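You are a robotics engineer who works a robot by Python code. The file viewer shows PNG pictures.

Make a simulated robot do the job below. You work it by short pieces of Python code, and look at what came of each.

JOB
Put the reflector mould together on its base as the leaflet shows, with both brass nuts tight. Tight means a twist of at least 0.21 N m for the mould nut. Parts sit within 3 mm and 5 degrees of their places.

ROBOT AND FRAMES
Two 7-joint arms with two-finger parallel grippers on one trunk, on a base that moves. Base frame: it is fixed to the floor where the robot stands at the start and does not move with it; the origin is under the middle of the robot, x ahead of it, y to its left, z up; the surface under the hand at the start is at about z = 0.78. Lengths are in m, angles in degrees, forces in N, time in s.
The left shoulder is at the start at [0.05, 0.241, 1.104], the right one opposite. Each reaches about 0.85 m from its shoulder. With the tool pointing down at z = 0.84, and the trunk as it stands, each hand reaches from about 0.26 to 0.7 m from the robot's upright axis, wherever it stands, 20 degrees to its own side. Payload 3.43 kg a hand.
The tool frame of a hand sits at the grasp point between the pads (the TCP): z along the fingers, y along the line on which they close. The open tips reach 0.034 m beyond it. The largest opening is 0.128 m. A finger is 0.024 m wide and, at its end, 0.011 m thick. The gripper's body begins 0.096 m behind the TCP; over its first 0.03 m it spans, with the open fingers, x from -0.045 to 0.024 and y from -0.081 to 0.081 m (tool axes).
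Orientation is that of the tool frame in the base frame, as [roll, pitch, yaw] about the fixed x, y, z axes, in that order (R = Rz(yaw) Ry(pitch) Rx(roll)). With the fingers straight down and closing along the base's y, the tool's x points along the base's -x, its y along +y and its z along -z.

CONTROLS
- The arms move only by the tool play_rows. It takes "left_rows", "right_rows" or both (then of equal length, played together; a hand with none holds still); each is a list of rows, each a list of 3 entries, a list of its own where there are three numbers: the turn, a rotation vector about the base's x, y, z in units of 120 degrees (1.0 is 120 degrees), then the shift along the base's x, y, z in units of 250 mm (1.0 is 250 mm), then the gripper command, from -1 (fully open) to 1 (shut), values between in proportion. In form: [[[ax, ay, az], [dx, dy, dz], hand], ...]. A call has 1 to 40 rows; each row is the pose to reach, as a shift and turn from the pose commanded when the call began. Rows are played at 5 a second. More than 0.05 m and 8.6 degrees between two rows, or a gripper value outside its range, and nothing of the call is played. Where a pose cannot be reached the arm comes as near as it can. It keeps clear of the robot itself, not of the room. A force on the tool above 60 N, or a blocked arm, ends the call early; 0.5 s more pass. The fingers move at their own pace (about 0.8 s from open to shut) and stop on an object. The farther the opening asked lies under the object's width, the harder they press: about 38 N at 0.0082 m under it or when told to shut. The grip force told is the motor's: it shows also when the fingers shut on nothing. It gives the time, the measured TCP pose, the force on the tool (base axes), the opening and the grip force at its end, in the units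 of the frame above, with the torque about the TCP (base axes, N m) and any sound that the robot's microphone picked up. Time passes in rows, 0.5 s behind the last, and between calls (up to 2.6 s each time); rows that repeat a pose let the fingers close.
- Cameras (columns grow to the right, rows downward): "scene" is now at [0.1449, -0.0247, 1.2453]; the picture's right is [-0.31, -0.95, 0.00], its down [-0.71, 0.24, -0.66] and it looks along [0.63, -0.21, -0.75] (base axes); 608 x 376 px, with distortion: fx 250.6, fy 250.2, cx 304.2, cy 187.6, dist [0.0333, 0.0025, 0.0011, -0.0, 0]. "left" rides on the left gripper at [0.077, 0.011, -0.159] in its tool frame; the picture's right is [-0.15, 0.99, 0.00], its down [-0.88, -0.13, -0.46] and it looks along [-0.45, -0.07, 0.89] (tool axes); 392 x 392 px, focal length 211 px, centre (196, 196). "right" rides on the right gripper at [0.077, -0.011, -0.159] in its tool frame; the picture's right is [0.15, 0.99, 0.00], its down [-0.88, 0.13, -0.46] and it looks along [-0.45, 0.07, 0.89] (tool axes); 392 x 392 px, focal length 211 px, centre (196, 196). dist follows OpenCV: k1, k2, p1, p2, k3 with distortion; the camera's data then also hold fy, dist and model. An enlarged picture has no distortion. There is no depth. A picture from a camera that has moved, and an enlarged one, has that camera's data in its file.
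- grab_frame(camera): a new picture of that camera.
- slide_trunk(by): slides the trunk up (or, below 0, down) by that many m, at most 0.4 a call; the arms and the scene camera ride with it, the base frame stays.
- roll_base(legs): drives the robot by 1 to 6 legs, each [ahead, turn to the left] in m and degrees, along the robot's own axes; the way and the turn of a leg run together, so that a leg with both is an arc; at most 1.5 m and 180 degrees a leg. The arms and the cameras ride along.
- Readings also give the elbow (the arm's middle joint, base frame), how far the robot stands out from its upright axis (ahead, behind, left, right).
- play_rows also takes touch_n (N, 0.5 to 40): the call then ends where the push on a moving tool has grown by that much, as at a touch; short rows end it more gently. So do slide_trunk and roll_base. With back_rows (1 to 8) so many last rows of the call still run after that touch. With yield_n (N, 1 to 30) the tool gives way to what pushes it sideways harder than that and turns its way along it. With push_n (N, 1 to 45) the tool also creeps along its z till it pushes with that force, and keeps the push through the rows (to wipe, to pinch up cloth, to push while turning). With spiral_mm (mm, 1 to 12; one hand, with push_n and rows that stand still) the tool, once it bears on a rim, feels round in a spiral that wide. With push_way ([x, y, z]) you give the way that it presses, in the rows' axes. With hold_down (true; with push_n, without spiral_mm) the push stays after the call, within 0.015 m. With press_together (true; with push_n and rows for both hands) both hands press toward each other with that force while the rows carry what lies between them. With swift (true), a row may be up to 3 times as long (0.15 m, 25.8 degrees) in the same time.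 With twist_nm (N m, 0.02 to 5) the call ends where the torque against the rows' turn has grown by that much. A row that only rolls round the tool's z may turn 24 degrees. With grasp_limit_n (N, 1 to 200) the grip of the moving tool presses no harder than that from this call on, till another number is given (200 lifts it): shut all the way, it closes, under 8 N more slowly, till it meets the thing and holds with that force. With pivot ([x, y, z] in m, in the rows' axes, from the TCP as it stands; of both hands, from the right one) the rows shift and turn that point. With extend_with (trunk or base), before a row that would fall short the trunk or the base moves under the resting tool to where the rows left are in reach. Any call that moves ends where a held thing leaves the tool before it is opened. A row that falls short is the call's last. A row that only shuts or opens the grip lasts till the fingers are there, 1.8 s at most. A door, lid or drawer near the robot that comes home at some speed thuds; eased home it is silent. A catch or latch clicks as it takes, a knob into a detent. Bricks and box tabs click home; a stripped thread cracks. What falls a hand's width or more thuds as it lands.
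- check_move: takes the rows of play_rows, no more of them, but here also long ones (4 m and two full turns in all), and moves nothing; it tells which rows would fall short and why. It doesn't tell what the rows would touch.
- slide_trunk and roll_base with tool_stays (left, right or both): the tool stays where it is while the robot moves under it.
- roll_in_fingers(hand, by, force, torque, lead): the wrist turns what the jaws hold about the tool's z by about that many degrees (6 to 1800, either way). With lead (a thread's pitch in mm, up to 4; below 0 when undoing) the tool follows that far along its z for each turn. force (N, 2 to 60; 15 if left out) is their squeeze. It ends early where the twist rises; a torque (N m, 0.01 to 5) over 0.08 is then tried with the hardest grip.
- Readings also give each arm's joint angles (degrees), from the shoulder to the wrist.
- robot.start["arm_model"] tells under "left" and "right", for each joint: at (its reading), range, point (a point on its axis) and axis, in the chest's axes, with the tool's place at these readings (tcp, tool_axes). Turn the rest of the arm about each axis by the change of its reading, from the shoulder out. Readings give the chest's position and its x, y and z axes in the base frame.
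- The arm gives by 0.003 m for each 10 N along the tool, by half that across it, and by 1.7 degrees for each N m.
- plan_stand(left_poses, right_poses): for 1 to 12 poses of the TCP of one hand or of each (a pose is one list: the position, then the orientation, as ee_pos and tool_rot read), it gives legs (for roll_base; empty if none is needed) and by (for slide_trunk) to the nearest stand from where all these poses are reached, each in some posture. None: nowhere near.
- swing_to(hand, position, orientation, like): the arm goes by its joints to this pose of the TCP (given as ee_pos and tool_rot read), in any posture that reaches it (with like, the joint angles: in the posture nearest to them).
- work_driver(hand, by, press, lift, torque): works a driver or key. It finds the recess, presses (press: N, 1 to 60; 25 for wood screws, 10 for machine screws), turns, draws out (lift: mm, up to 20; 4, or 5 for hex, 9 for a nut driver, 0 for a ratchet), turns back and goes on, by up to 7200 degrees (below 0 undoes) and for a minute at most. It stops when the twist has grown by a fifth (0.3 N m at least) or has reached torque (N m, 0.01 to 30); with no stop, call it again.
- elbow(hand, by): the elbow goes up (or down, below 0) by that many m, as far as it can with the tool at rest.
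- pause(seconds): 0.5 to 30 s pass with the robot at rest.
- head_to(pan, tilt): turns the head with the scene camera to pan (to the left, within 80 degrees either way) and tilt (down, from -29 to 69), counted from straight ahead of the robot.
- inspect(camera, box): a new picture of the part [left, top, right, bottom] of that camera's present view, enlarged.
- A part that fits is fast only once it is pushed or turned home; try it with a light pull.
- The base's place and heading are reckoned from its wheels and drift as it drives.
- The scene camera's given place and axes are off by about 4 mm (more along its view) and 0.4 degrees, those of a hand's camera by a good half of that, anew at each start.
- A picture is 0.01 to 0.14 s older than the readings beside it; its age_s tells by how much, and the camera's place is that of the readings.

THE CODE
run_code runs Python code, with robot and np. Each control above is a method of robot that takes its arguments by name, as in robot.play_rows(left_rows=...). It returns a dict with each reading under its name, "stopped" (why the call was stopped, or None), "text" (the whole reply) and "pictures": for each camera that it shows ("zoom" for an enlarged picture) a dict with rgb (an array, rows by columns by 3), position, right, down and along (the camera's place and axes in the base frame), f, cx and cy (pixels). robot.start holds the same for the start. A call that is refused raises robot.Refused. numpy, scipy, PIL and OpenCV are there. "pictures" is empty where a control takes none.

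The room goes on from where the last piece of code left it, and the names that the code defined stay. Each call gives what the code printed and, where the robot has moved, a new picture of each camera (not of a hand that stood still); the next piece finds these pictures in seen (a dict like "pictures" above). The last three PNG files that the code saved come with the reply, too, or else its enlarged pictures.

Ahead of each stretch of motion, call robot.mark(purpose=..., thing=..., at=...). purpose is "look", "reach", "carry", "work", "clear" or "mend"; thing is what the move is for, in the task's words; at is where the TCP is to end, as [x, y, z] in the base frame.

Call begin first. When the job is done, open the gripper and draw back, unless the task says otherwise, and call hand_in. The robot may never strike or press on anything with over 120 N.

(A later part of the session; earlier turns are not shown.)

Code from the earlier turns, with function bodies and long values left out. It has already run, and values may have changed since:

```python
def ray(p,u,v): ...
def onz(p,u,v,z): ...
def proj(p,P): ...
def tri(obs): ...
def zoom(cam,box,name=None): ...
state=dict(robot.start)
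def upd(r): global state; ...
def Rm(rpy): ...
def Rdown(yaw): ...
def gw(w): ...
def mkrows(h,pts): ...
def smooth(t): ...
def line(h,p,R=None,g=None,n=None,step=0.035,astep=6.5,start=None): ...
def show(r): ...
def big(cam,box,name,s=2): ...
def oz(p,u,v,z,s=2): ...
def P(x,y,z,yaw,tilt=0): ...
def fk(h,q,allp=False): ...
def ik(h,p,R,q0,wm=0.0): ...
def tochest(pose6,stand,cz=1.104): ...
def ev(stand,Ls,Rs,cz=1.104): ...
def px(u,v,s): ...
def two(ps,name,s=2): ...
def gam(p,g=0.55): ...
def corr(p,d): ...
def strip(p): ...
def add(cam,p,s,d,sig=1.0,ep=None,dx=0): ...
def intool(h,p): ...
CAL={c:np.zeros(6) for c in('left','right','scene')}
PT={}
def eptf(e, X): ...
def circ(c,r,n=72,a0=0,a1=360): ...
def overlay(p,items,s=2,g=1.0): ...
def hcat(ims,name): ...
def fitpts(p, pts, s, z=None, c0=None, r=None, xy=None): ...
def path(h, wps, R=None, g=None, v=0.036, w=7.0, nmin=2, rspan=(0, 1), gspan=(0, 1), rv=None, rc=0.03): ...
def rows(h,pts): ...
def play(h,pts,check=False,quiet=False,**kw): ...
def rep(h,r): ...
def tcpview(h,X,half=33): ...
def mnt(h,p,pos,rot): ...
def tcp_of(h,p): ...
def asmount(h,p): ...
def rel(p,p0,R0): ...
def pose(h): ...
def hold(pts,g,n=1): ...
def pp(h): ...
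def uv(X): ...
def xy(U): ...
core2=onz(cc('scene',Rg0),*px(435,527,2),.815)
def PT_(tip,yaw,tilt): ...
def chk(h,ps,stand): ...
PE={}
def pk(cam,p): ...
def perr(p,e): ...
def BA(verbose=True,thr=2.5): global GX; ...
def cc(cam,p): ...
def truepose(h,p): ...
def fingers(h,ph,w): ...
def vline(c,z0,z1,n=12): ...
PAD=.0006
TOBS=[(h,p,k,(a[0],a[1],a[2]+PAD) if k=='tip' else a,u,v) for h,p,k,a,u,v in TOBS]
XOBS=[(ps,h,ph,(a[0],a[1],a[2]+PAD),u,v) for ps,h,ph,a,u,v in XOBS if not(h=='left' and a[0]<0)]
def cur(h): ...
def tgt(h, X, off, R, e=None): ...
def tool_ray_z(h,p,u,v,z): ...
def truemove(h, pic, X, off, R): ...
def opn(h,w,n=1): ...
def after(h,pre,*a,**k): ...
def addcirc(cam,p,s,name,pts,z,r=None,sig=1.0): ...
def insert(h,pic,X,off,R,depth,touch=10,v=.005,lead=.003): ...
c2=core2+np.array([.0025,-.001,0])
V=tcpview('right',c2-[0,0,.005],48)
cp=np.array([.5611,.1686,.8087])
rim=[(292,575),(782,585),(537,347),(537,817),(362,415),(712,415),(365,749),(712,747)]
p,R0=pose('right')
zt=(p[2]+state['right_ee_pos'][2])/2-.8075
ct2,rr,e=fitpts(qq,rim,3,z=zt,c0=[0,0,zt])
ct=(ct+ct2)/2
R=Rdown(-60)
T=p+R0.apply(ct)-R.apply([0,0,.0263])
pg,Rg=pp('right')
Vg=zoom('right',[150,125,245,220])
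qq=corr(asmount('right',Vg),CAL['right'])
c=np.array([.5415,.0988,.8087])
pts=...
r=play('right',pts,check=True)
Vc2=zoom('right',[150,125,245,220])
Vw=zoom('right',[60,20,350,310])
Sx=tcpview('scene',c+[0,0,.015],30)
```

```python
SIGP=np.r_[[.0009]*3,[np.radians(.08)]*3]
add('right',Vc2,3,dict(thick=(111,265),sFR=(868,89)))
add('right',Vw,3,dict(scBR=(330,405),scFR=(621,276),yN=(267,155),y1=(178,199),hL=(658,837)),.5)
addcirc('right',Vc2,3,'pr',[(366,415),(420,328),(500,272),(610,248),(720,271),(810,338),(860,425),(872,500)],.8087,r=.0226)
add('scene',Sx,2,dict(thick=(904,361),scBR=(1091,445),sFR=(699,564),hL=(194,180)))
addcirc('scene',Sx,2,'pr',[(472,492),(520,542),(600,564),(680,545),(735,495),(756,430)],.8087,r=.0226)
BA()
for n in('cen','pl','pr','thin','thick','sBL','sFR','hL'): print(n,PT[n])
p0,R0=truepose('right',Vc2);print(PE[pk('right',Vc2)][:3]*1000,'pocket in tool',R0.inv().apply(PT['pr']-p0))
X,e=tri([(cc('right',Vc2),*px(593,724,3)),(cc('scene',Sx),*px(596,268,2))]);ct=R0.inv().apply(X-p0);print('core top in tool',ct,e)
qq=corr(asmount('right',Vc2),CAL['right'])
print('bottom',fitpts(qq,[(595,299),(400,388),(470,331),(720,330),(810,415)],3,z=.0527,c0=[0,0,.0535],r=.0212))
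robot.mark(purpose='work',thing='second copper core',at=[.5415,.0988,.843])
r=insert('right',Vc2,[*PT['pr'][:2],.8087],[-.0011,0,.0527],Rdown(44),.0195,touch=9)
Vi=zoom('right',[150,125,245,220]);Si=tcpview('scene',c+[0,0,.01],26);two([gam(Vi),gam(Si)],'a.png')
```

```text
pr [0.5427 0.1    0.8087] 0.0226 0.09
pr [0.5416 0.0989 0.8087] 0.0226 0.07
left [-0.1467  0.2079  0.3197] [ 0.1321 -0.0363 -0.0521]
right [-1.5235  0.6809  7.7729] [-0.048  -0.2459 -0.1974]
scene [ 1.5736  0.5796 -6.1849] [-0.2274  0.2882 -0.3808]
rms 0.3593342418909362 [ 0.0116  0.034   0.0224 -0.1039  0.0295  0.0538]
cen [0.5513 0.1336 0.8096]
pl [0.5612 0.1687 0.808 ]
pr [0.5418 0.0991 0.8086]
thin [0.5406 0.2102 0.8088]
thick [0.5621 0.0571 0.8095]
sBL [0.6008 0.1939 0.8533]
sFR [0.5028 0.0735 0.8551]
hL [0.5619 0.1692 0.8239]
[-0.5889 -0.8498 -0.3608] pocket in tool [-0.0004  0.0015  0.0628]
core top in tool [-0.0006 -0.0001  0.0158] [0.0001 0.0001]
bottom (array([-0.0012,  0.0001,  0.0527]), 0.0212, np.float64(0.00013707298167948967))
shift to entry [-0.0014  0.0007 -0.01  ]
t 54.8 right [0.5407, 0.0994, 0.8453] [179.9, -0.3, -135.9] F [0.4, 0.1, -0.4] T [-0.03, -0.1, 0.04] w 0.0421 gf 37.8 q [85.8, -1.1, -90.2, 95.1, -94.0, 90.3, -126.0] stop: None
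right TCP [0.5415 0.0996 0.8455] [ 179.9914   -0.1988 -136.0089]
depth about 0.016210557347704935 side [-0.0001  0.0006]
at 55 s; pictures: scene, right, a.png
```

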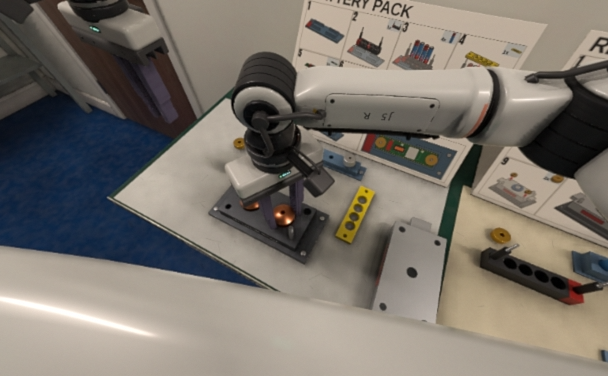

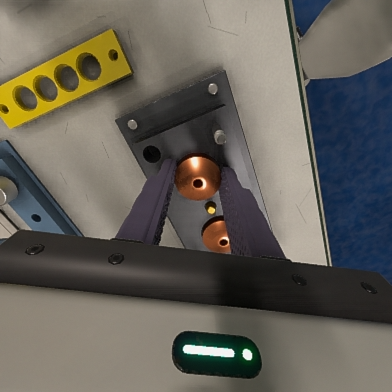

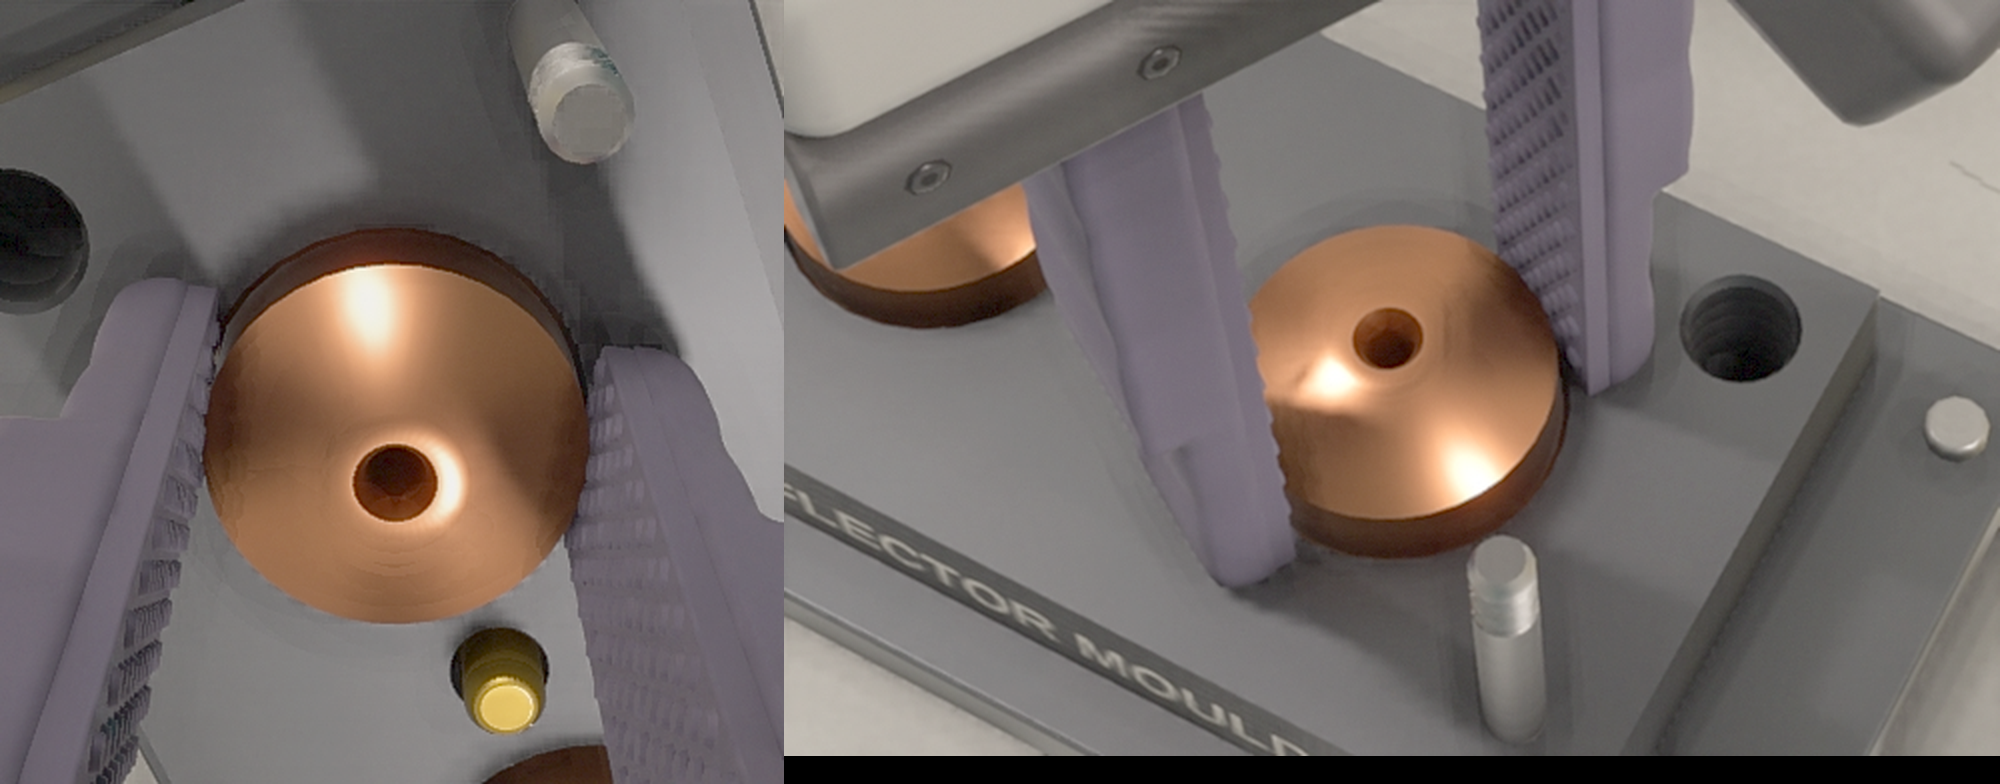

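```python
robot.mark(purpose='clear',thing='second copper core',at=[.53,-.21,.95])
p,R=pose('right')
pts=after('right',opn('right',.058),[p+[0,0,.085],[.53,-.21,.95]],Rdown(-14),gw(.112),rc=.04,rspan=(.2,1),gspan=(.3,1))
r=play('right',pts,check=True)
Sx=tcpview('scene',PT['cen']+[0,0,.01],30);its=[]
for n in('pl','pr'):
    cp=np.r_[PT[n][:2],.8087];its+=[circ(cp+[0,0,.008],.0213),circ(cp+[0,0,.016],.0045,24)]
overlay(cc('scene',Sx),its,2,.7).save('b.png')
```

```text
t 58.4 right [0.5292, -0.2118, 0.9459] [179.5, 0.1, 166.2] F [1.0, -0.5, 0.1] T [-0.02, -0.01, -0.02] w 0.1111 gf 0.0 q [93.1, 60.5, -75.2, 132.1, -77.1, 101.4, -91.2] stop: None
at 58 s; pictures: scene, right, b.png
```

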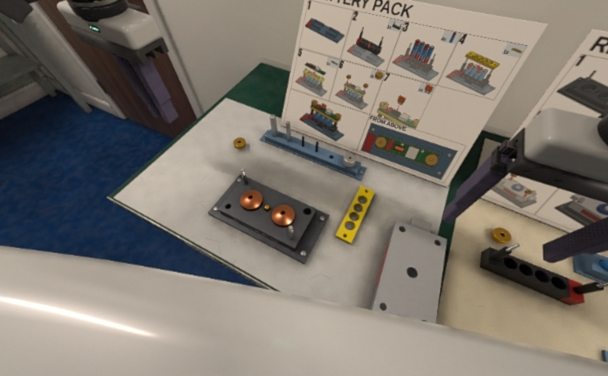

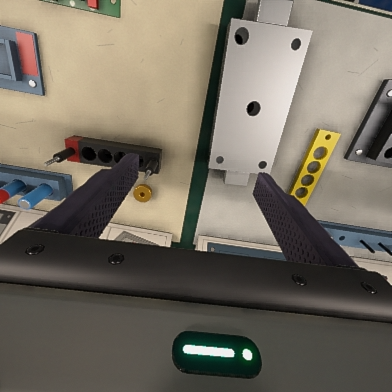

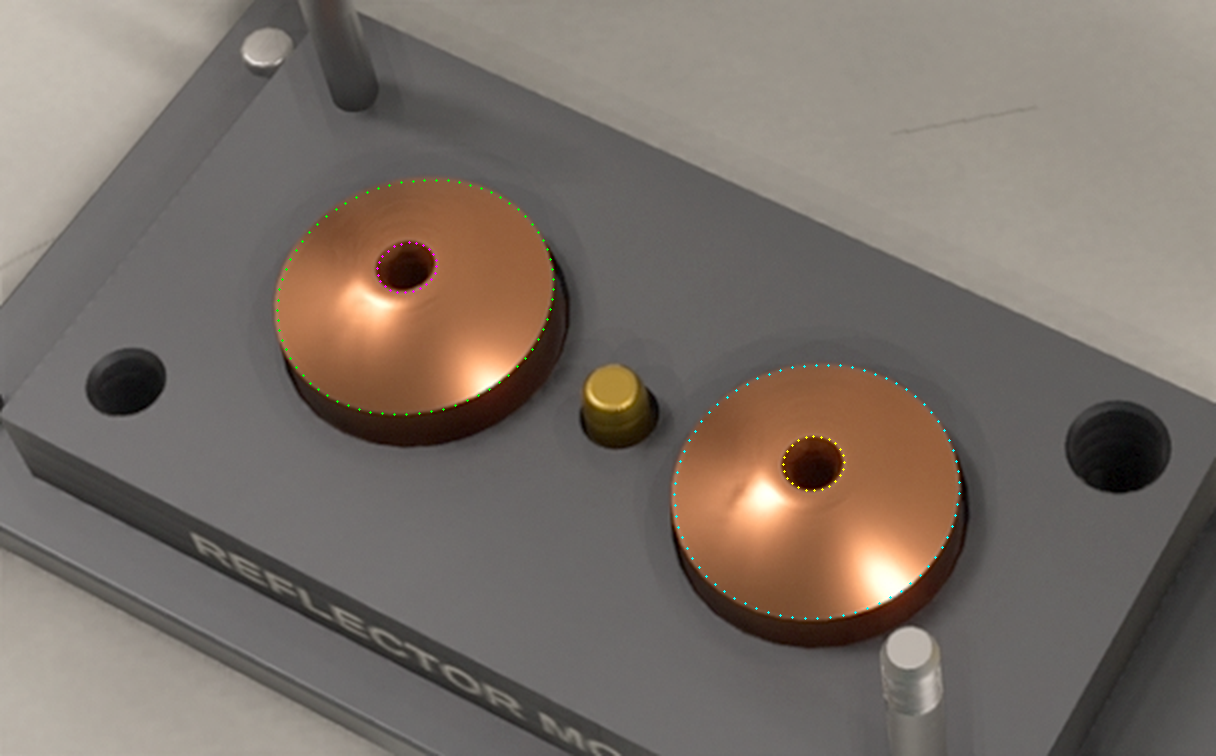

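```python
add('scene',Sx,2,dict(thin=(126,381),thick=(1118,446),hL=(406,266),hR=(813,463),sFR=(909,648),scBL=(267,48),cen=(619,411)))
t=PT['tB1']
robot.mark(purpose='reach',thing='black pin',at=[t[0],t[1],t[2]+.026])
pts=path('left',[[t[0],t[1],0.925],[t[0],t[1],t[2]+.034+.010]],Rdown(-16),gw(0.016),rc=.02)
r=play('left',pts,check=True);pp('left')
Va=tcpview('left',t,33);Sa=tcpview('scene',t,26);Vw=zoom('left',[70,40,330,300])
overlay(cc('left',Va),[circ(t,.002,24)],3,.6).save('a.png');overlay(cc('scene',Sa),[circ(t,.002,24)],2,.7).save('b.png');two([gam(Vw,.7)],'c.png',3)
```

```text
t 61.2 left [0.7392, 0.1052, 0.8697] [-179.9, 0.1, 164.0] F [-0.9, 0.8, -1.1] T [0.01, -0.01, 0.0] w 0.0165 gf 0.0 q [96.2, 17.4, -99.5, 72.0, 97.9, -84.5, 36.0] stop: None
left TCP [0.7379 0.1053 0.8702] [179.9394   0.2079 164.0693]
at 61 s; pictures: scene, left, a.png, b.png, c.png
```

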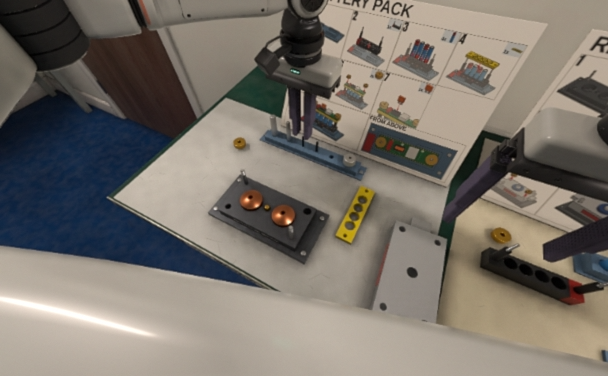

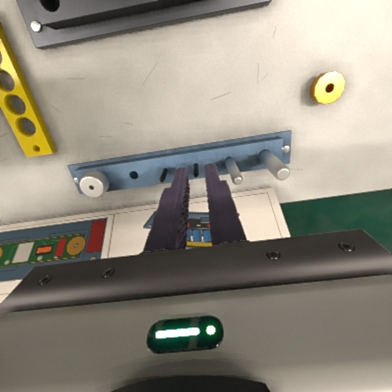

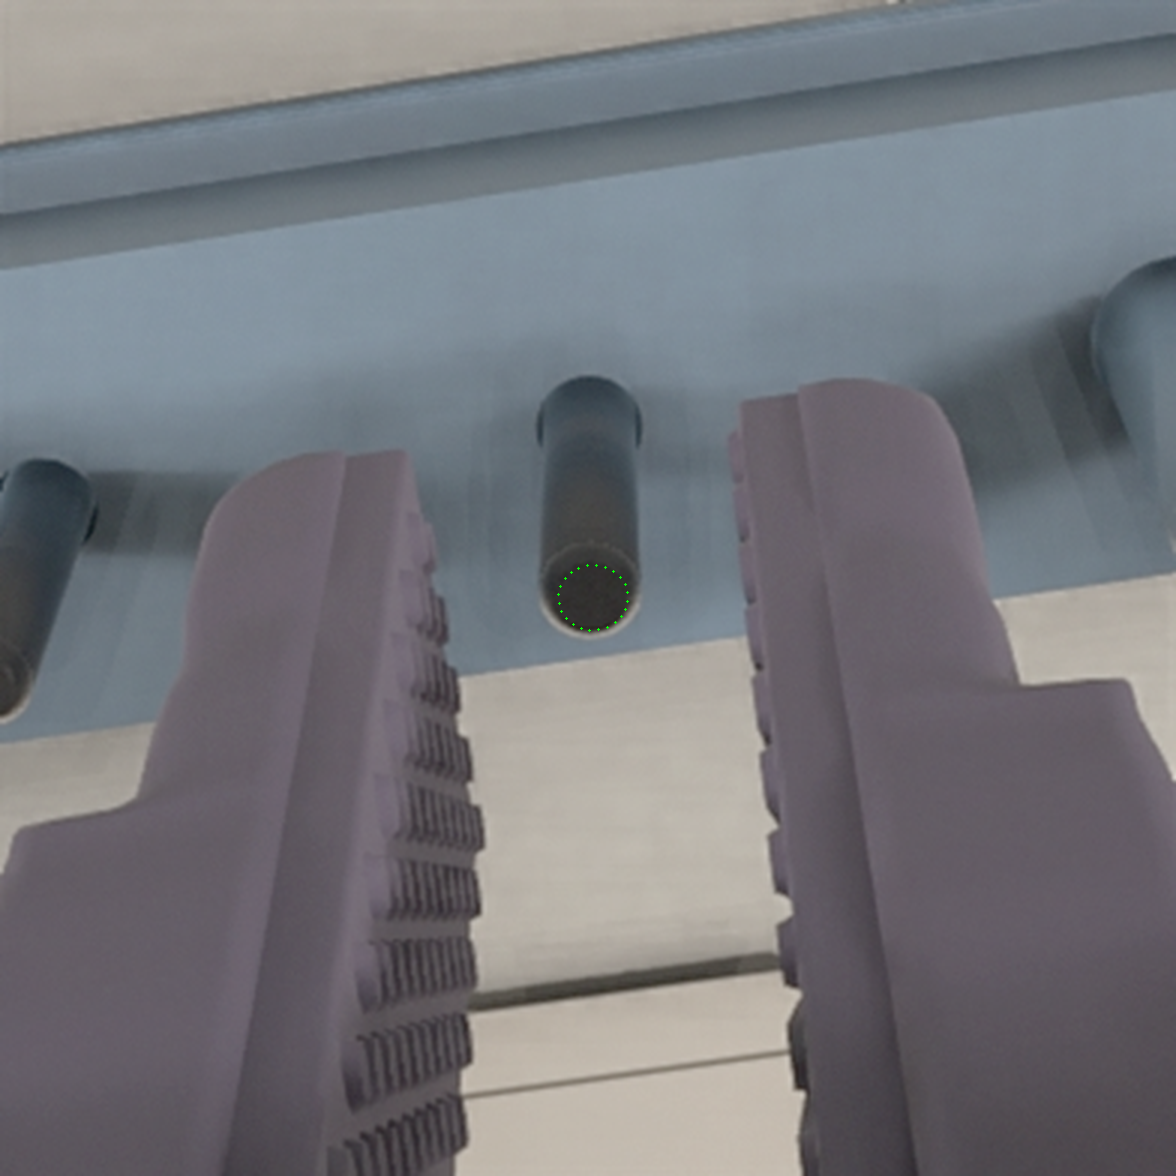

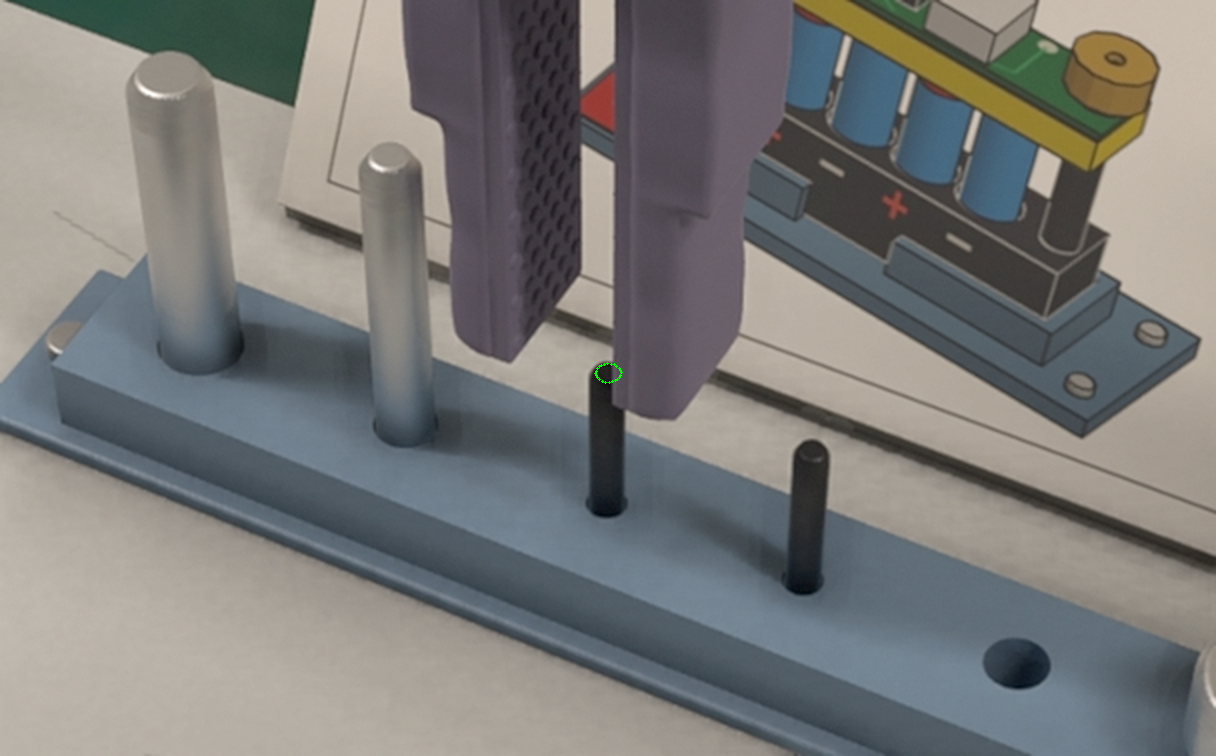

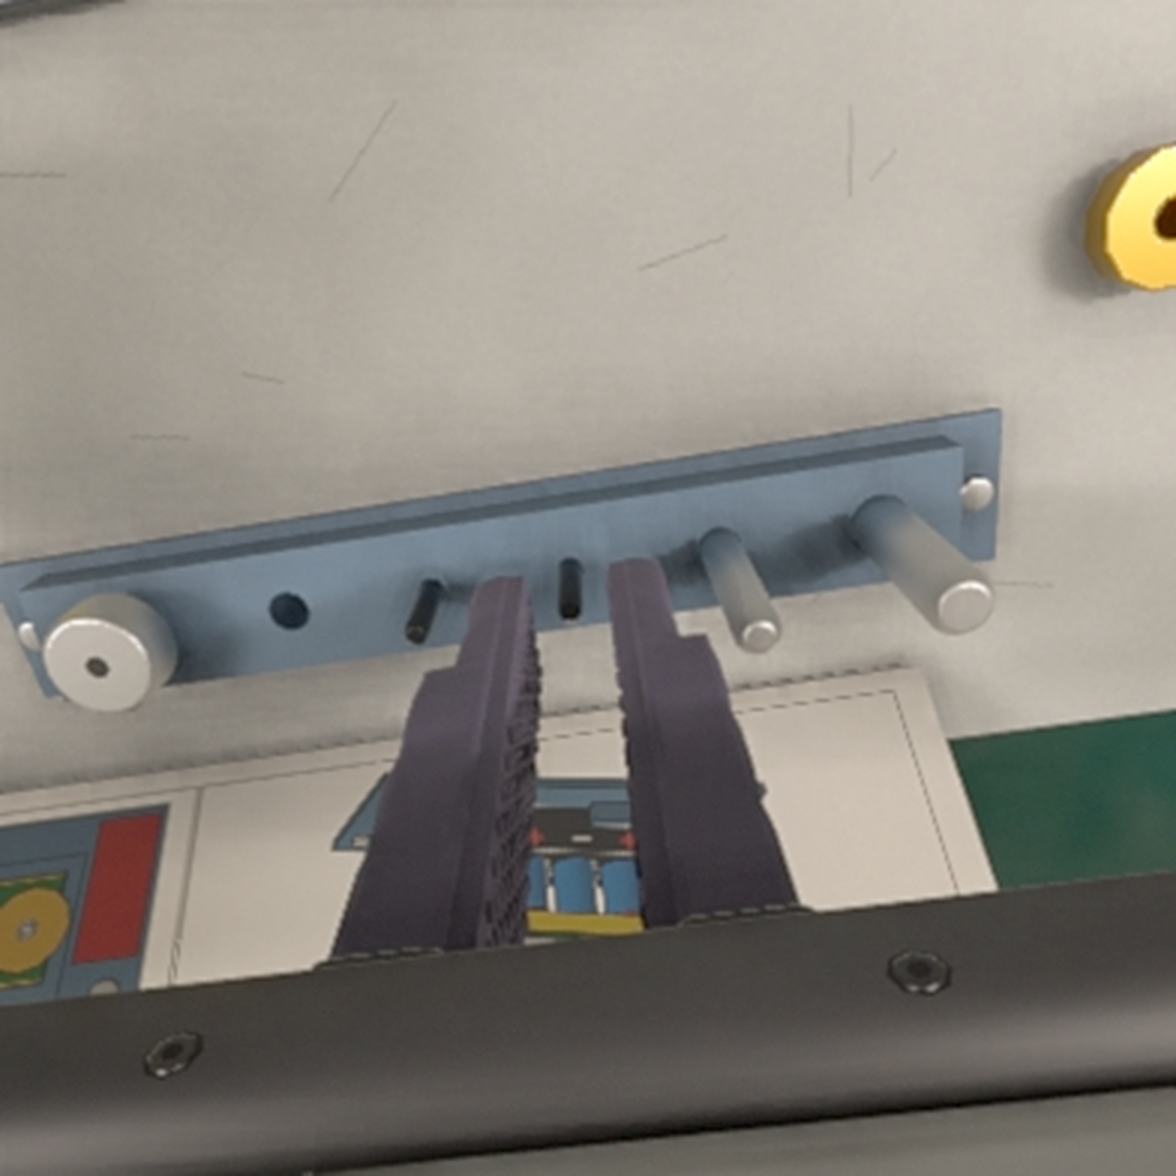

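```python
add('left',Va,3,dict(tB1=(591,598)))
add('left',Vw,3,dict(tBush=(97,666),tB2=(415,634),tThin=(760,635),tThick=(964,606),hBr=(289,611)),.5)
add('scene',Sa,2,dict(tThick=(168,73),tThin=(390,157),tB2=(812,451),hBr=(1016,663)))
hw=state['left_width']/2+PAD
XOBS.append((strip(Sa),'left',strip(Va),(1,1,hw),*px(510,361,2)));XOBS.append((strip(Sa),'left',strip(Va),(1,-1,hw),*px(613,403,2)))
for uv_,a in[((406,450),(1,-1,hw)),((741,402),(1,1,hw))]: TOBS.append(('left',asmount('left',Va),'tip',a,*px(*uv_,3)))
BA()
for n in('tB1','tB2','tThin','tThick','tBush','hBr'): print(n,PT[n])
print('foot',tri([(cc('left',Va),*px(590,426,3)),(cc('scene',Sa),*px(606,502,2))]))
R=Rdown(-16);d=truemove('left',Va,PT['tB1'],[0,0,.0268],R);p,_=pose('left');print(d)
r=play('left',hold(path('left',[p+d*[1,1,.5],p+d],R,v=.010,rc=.004),1.0,1));pg,Rg=pp('left')
Vg=tcpview('left',PT['tB1'],25)
assert 0.002<r['left_width']<0.008
robot.mark(purpose='carry',thing='black pin',at=[*PT['pl'][:2],.86])
r=play('left',path('left',[pg+[0,0,.030]],v=.012));p1,R1=pp('left')
Vh=tcpview('left',p1+[0,0,-.04],25);Sh=tcpview('scene',p1+[0,0,-.05],20)
two([gam(Vg),gam(Vh)],'a.png');two([gam(Sh,.7)],'b.png')
```

```text
left [-0.1554  0.2413  0.3384] [ 0.1359 -0.0349 -0.0526]
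right [-1.5143  0.725   7.7792] [-0.0341 -0.2466 -0.1962]
scene [ 1.5992  0.3598 -5.9891] [-0.255   0.2895 -0.3917]
rms 0.38403903387734717 [ 0.0116  0.034   0.0225 -0.104   0.0295  0.0537]
tB1 [0.7402 0.1041 0.8265]
tB2 [0.7299 0.0695 0.8272]
tThin [0.7496 0.1406 0.855 ]
tThick [0.7603 0.1789 0.8551]
tBush [ 0.7084 -0.0084  0.8178]
hBr [0.7197 0.0331 0.7979]
foot (array([0.74  , 0.1042, 0.7972]), array([0.0001, 0.0001]))
[ 0.0016 -0.0014 -0.0166]
t 62.9 left [0.7417, 0.1047, 0.8529] [-179.8, -0.3, 164.1] F [0.7, -0.7, 0.2] T [0.0, -0.06, -0.04] w 0.0046 gf 37.8 q [94.4, 16.7, -99.7, 70.6, 97.1, -83.5, 35.3] stop: None
left TCP [0.7405 0.1057 0.8534] [-179.7793   -0.2093  164.0636]
t 64.1 left [0.7402, 0.1042, 0.8841] [-179.8, -0.4, 164.0] F [-0.1, -0.1, -0.4] T [0.04, -0.01, -0.03] w 0.0046 gf 37.6 q [97.6, 16.8, -99.4, 70.7, 99.7, -85.8, 35.1] stop: None
left TCP [0.7401 0.1045 0.8836] [-179.7924   -0.3212  164.078 ]
at 64 s; pictures: scene, left, a.png, b.png
```

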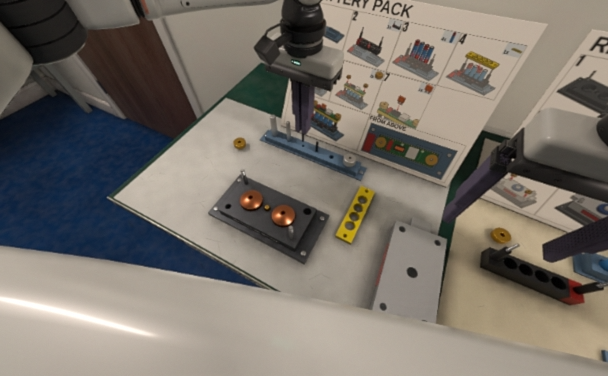

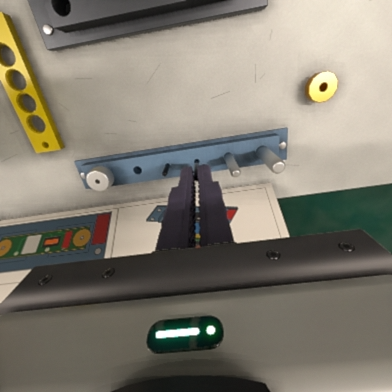

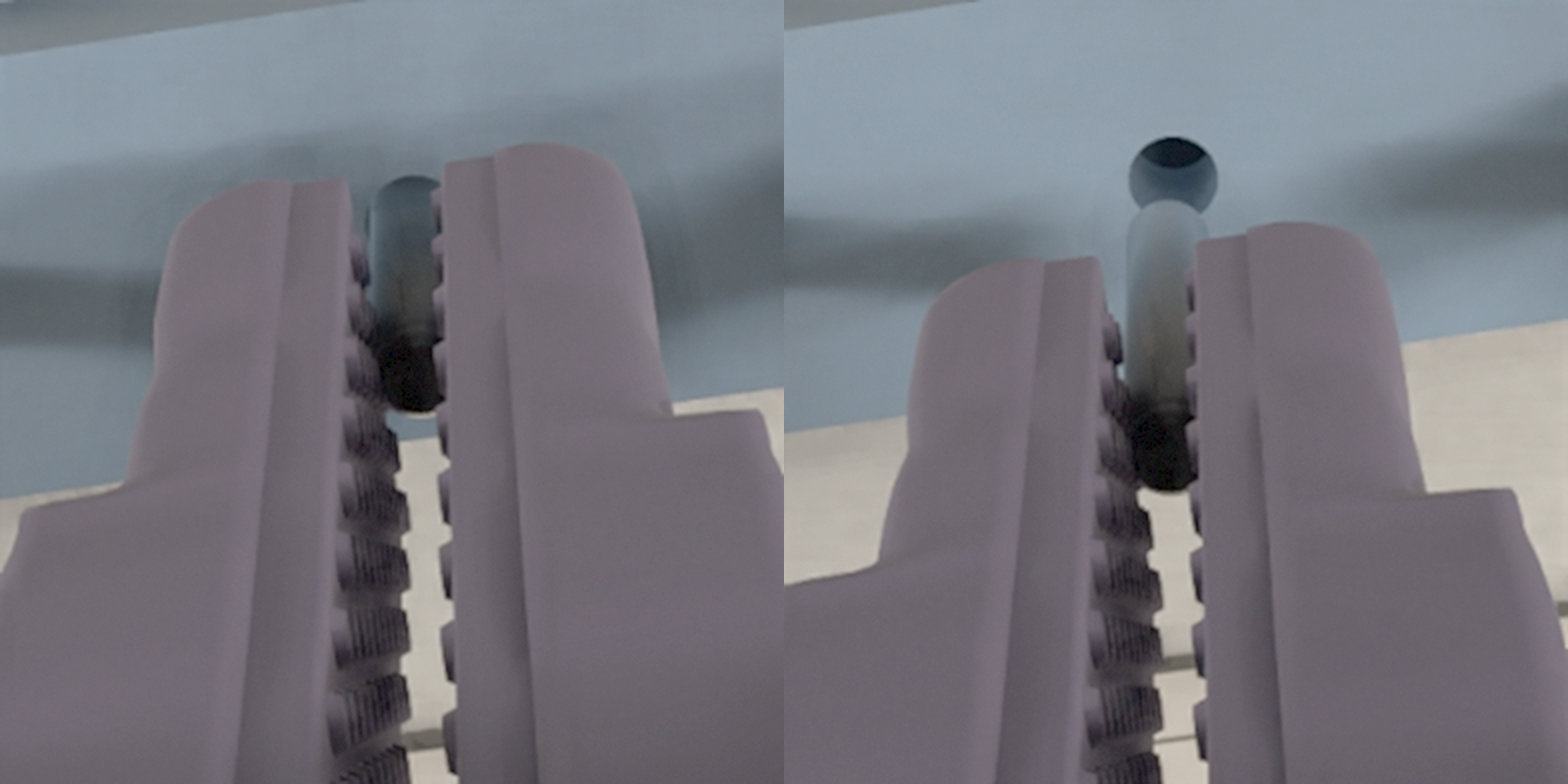

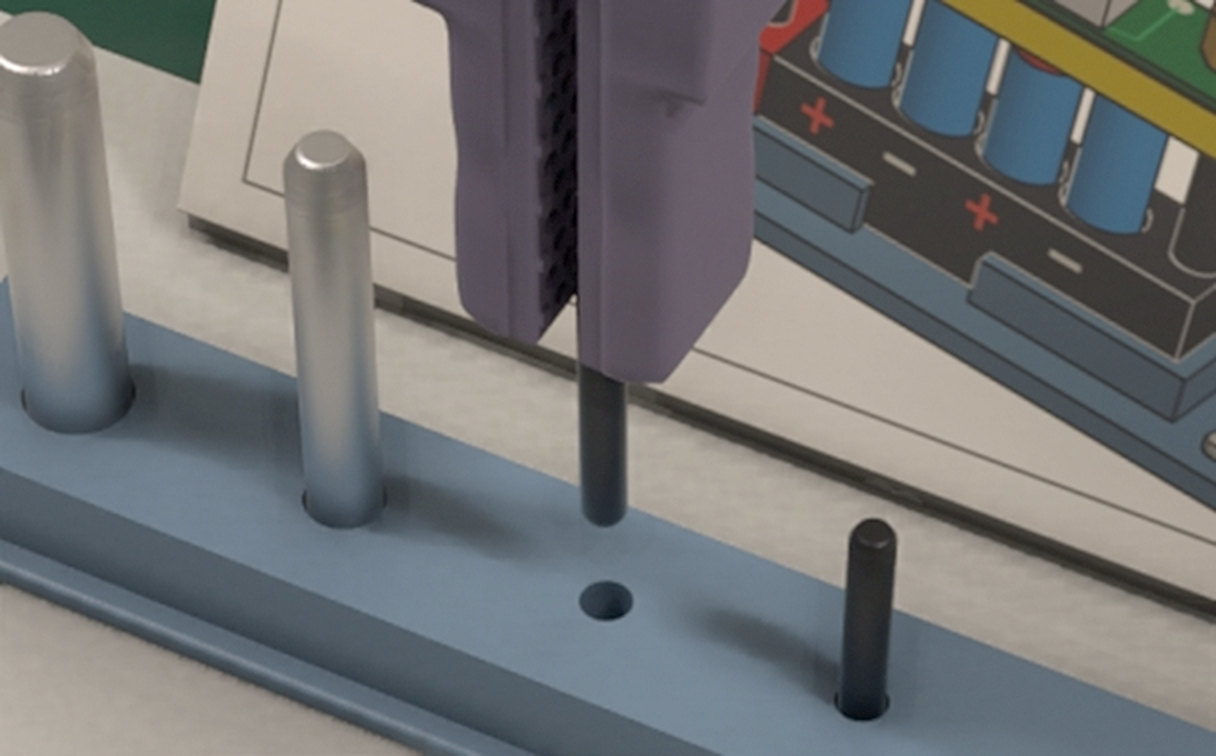

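```python
c=np.r_[PT['pl'][:2],.8247]
r=play('left',path('left',[[.725,.108,.925],[c[0],c[1],.927],[c[0],c[1],.902]],Rdown(-16),rc=.02),check=True);p1,R1=pp('left')
Vh2=tcpview('left',c,22);Sh2=tcpview('scene',c+[0,0,.012],20);Vw=zoom('left',[60,50,300,290])
overlay(cc('left',Vh2),[circ(c,.0045,36)],3,.6).save('a.png');overlay(cc('scene',Sh2),[circ(c,.0045,36)],2,.7).save('b.png');two([gam(Vw,.7)],'c.png',3)
```

```text
t 66.3 left [0.5611, 0.1683, 0.9018] [179.6, 0.0, 164.0] F [-0.7, -0.4, 0.2] T [0.01, -0.03, 0.03] w 0.0046 gf 38.1 q [103.7, 43.4, -98.5, 121.9, 98.8, -86.0, 59.5] stop: None
left TCP [0.5625 0.1685 0.9018] [179.633   -0.0095 164.0475]
at 66 s; pictures: scene, left, a.png, b.png, c.png
```

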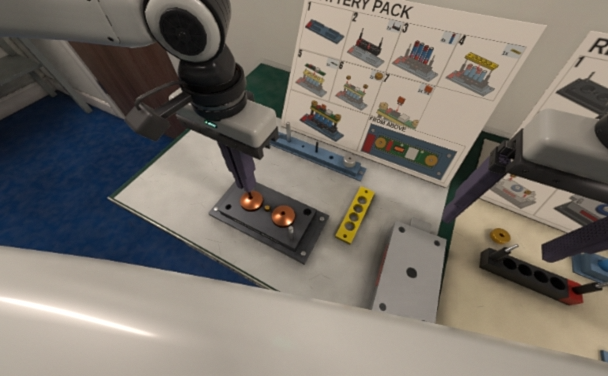

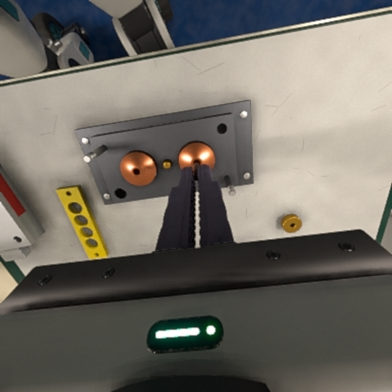

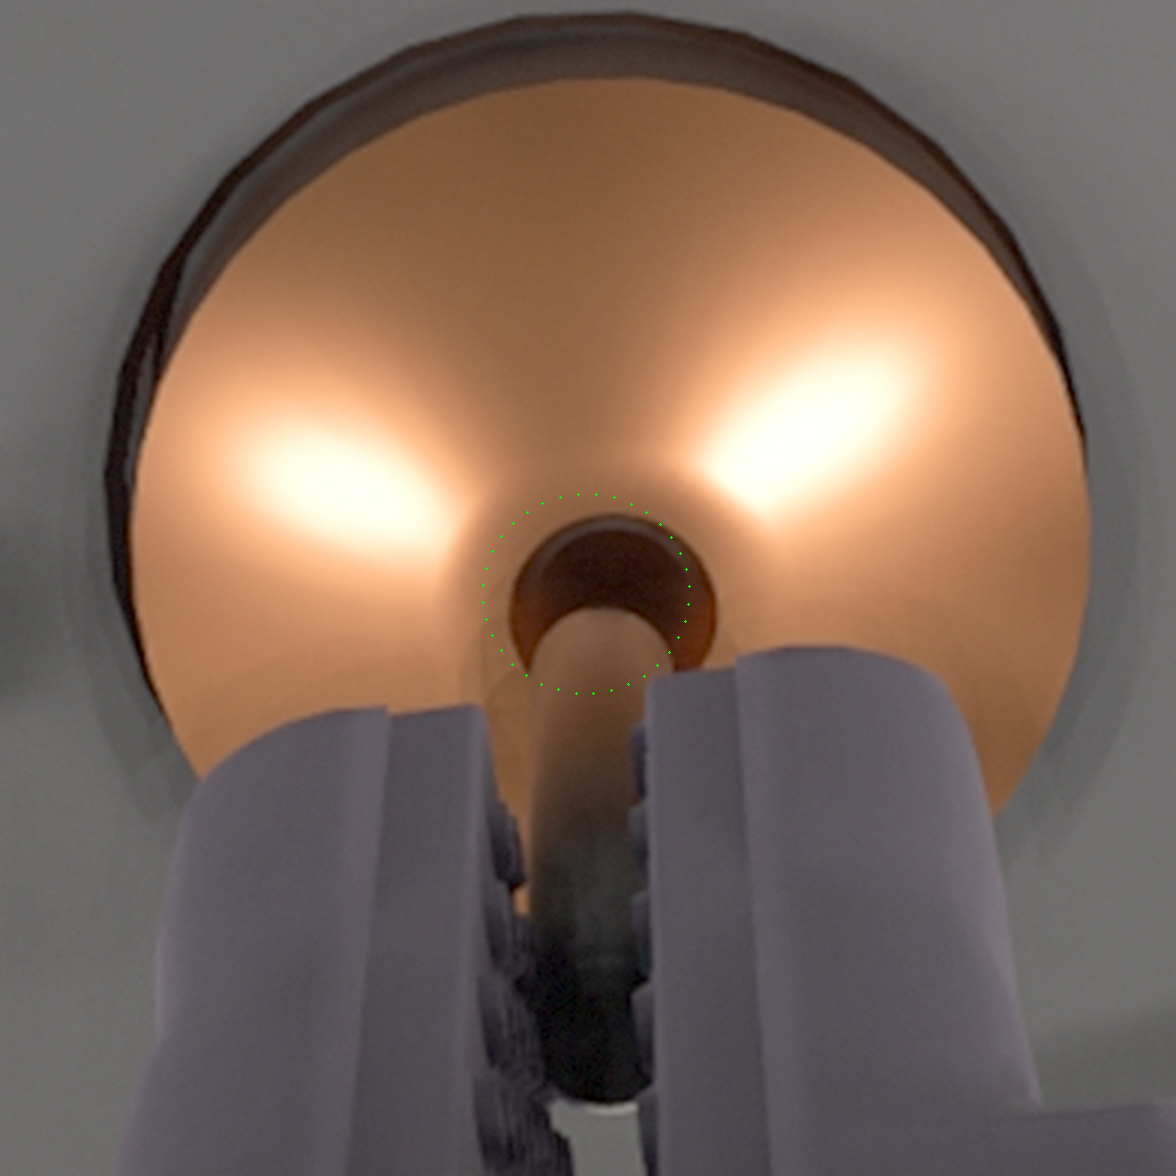

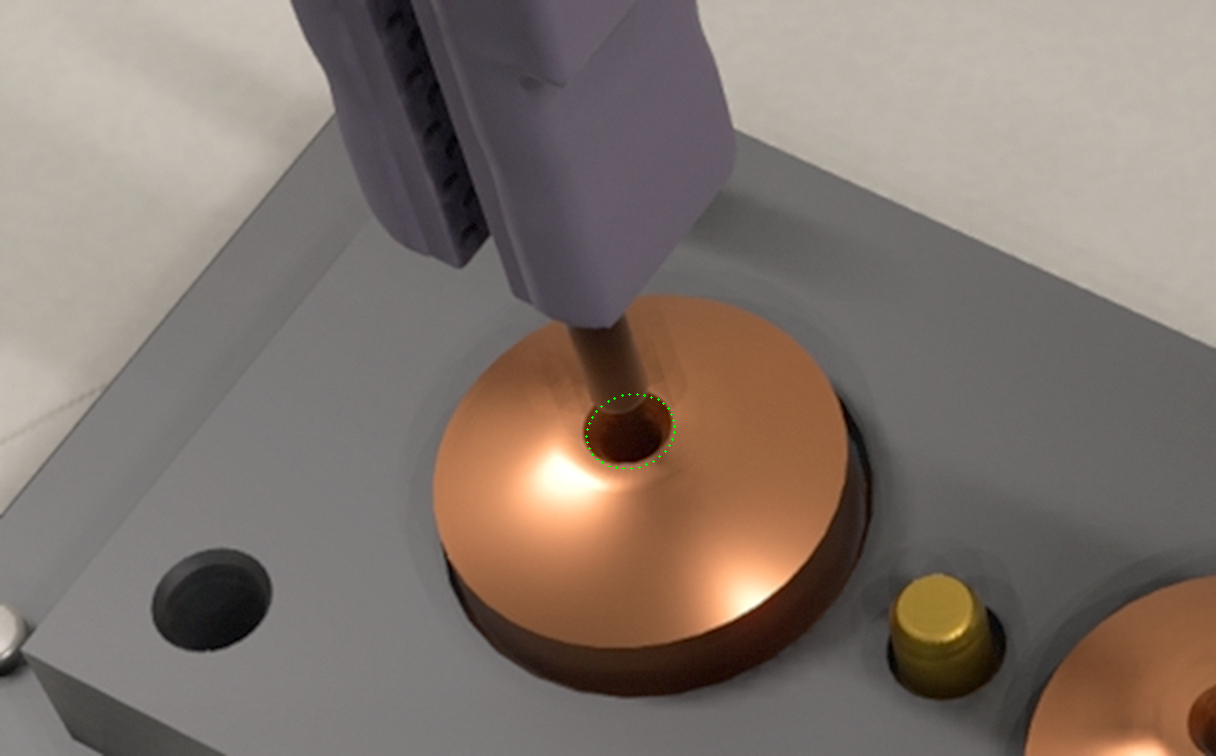

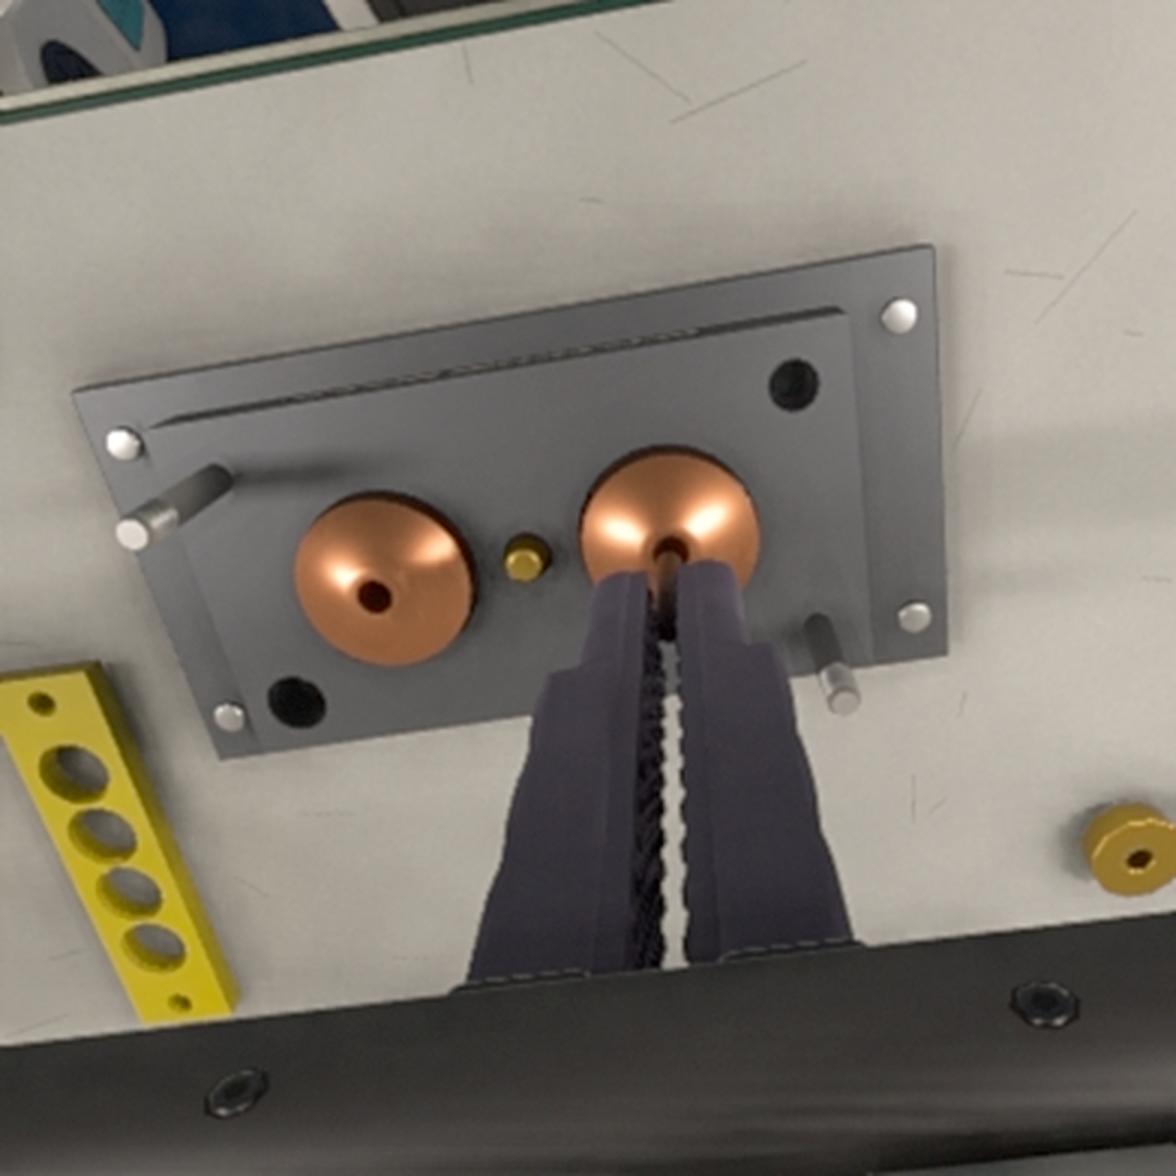

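```python
add('left',Vw,3,dict(thin=(793,385),thick=(296,702),sBL=(843,699),sFR=(131,533),scFL=(899,315),scBL=(913,617),scBR=(228,717),scFR=(122,443),hR=(374,596),nL=(1139,858),yN=(41,702),yF=(179,1003)),.5)
add('left',Vh2,3,dict(hL=(614,613)));add('scene',Sh2,2,dict(hL=(628,430),thin=(212,599)))
hw=state['left_width']/2+PAD
XOBS.append((strip(Sh2),'left',strip(Vh2),(1,1,hw),*px(461,267,2)));XOBS.append((strip(Sh2),'left',strip(Vh2),(1,-1,hw),*px(513,294,2)))
BA()
p0,R0=truepose('left',Vh2);print(PE[pk('left',Vh2)][:3]*1000,'hole',PT['hL'],PT['hR'],'in tool',R0.inv().apply(PT['hL']-p0))
def axis_pt(h,Vh,uvh,sh,Ss,uv1,uv2,ss):
    # point on the hand camera's ray that lies in the plane of the pin's axis as the head camera sees it
    o,d=ray(cc(h,Vh),*px(*uvh,sh));q=cc('scene',Ss);a,d1=ray(q,*px(*uv1,ss));_,d2=ray(q,*px(*uv2,ss));n=np.cross(d1,d2)
    return o+d*((a-o)@n)/(d@n)
X=axis_pt('left',Vh2,(602,677),3,Sh2,(597,330),(619,385),2);print('tip by axis',R0.inv().apply(X-p0))
X,e=tri([(cc('left',Vh2),*px(602,677,3)),(cc('scene',Sh2),*px(619,386,2))]);print('tip by tri',R0.inv().apply(X-p0),e)
for z in(.066,.068,.070): print(tool_ray_z('left',Vh2,*px(602,677,3),z))
print('top',tool_ray_z('left',Vh2,*px(600,1052,3),.0268))
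```

```text
left [-0.1623  0.203   0.3227] [ 0.1238 -0.0321 -0.0541]
right [-1.5093  0.6924  7.7654] [-0.0433 -0.2485 -0.1947]
scene [ 1.6243  0.0689 -6.0276] [-0.2745  0.2862 -0.3689]
rms 0.40293038032681144 [ 0.0116  0.034   0.0225 -0.104   0.0295  0.0538]
[-0.4699 -0.3168  0.2547] hole [0.5619 0.1689 0.8244] [0.5416 0.099  0.8252] in tool [0.0003 0.0003 0.0777]
tip by axis [ 0.0003 -0.0002  0.069 ]
tip by tri [ 0.0003 -0.0002  0.0689] [0. 0.]
[ 0.0013 -0.0001  0.066 ]
[ 0.0006 -0.0002  0.068 ]
[-0.0001 -0.0003  0.07  ]
top [ 0.0006 -0.0003  0.0268]
at 66 s; pictures: none, as the robot has not moved
```

```python
robot.mark(purpose='work',thing='black pin',at=[*PT['hL'][:2],.86])
r=insert('left',Vh2,[*PT['hL'][:2],.8245],[.0003,-.0002,.0705],Rdown(-16),.0352,touch=8,v=.005)
Vi=tcpview('left',c,25);Si=tcpview('scene',c+[0,0,.005],20);two([gam(Vi),gam(Si,.7)],'a.png')
```

```text
shift to entry [ 0.0002  0.0009 -0.0071]
t 68.9 left [0.562, 0.1702, 0.8607] [-179.9, 0.3, 163.5] F [0.4, 0.6, 2.7] T [0.01, 0.0, -0.01] w 0.0046 gf 37.6 q [98.7, 43.9, -101.3, 122.4, 92.3, -82.0, 59.4] stop: None
left TCP [0.5621 0.1695 0.8607] [-179.9543    0.2494  163.6466]
depth about 0.033985715331865785 side [-0.0006  0.0002]
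at 69 s; pictures: scene, left, a.png
```

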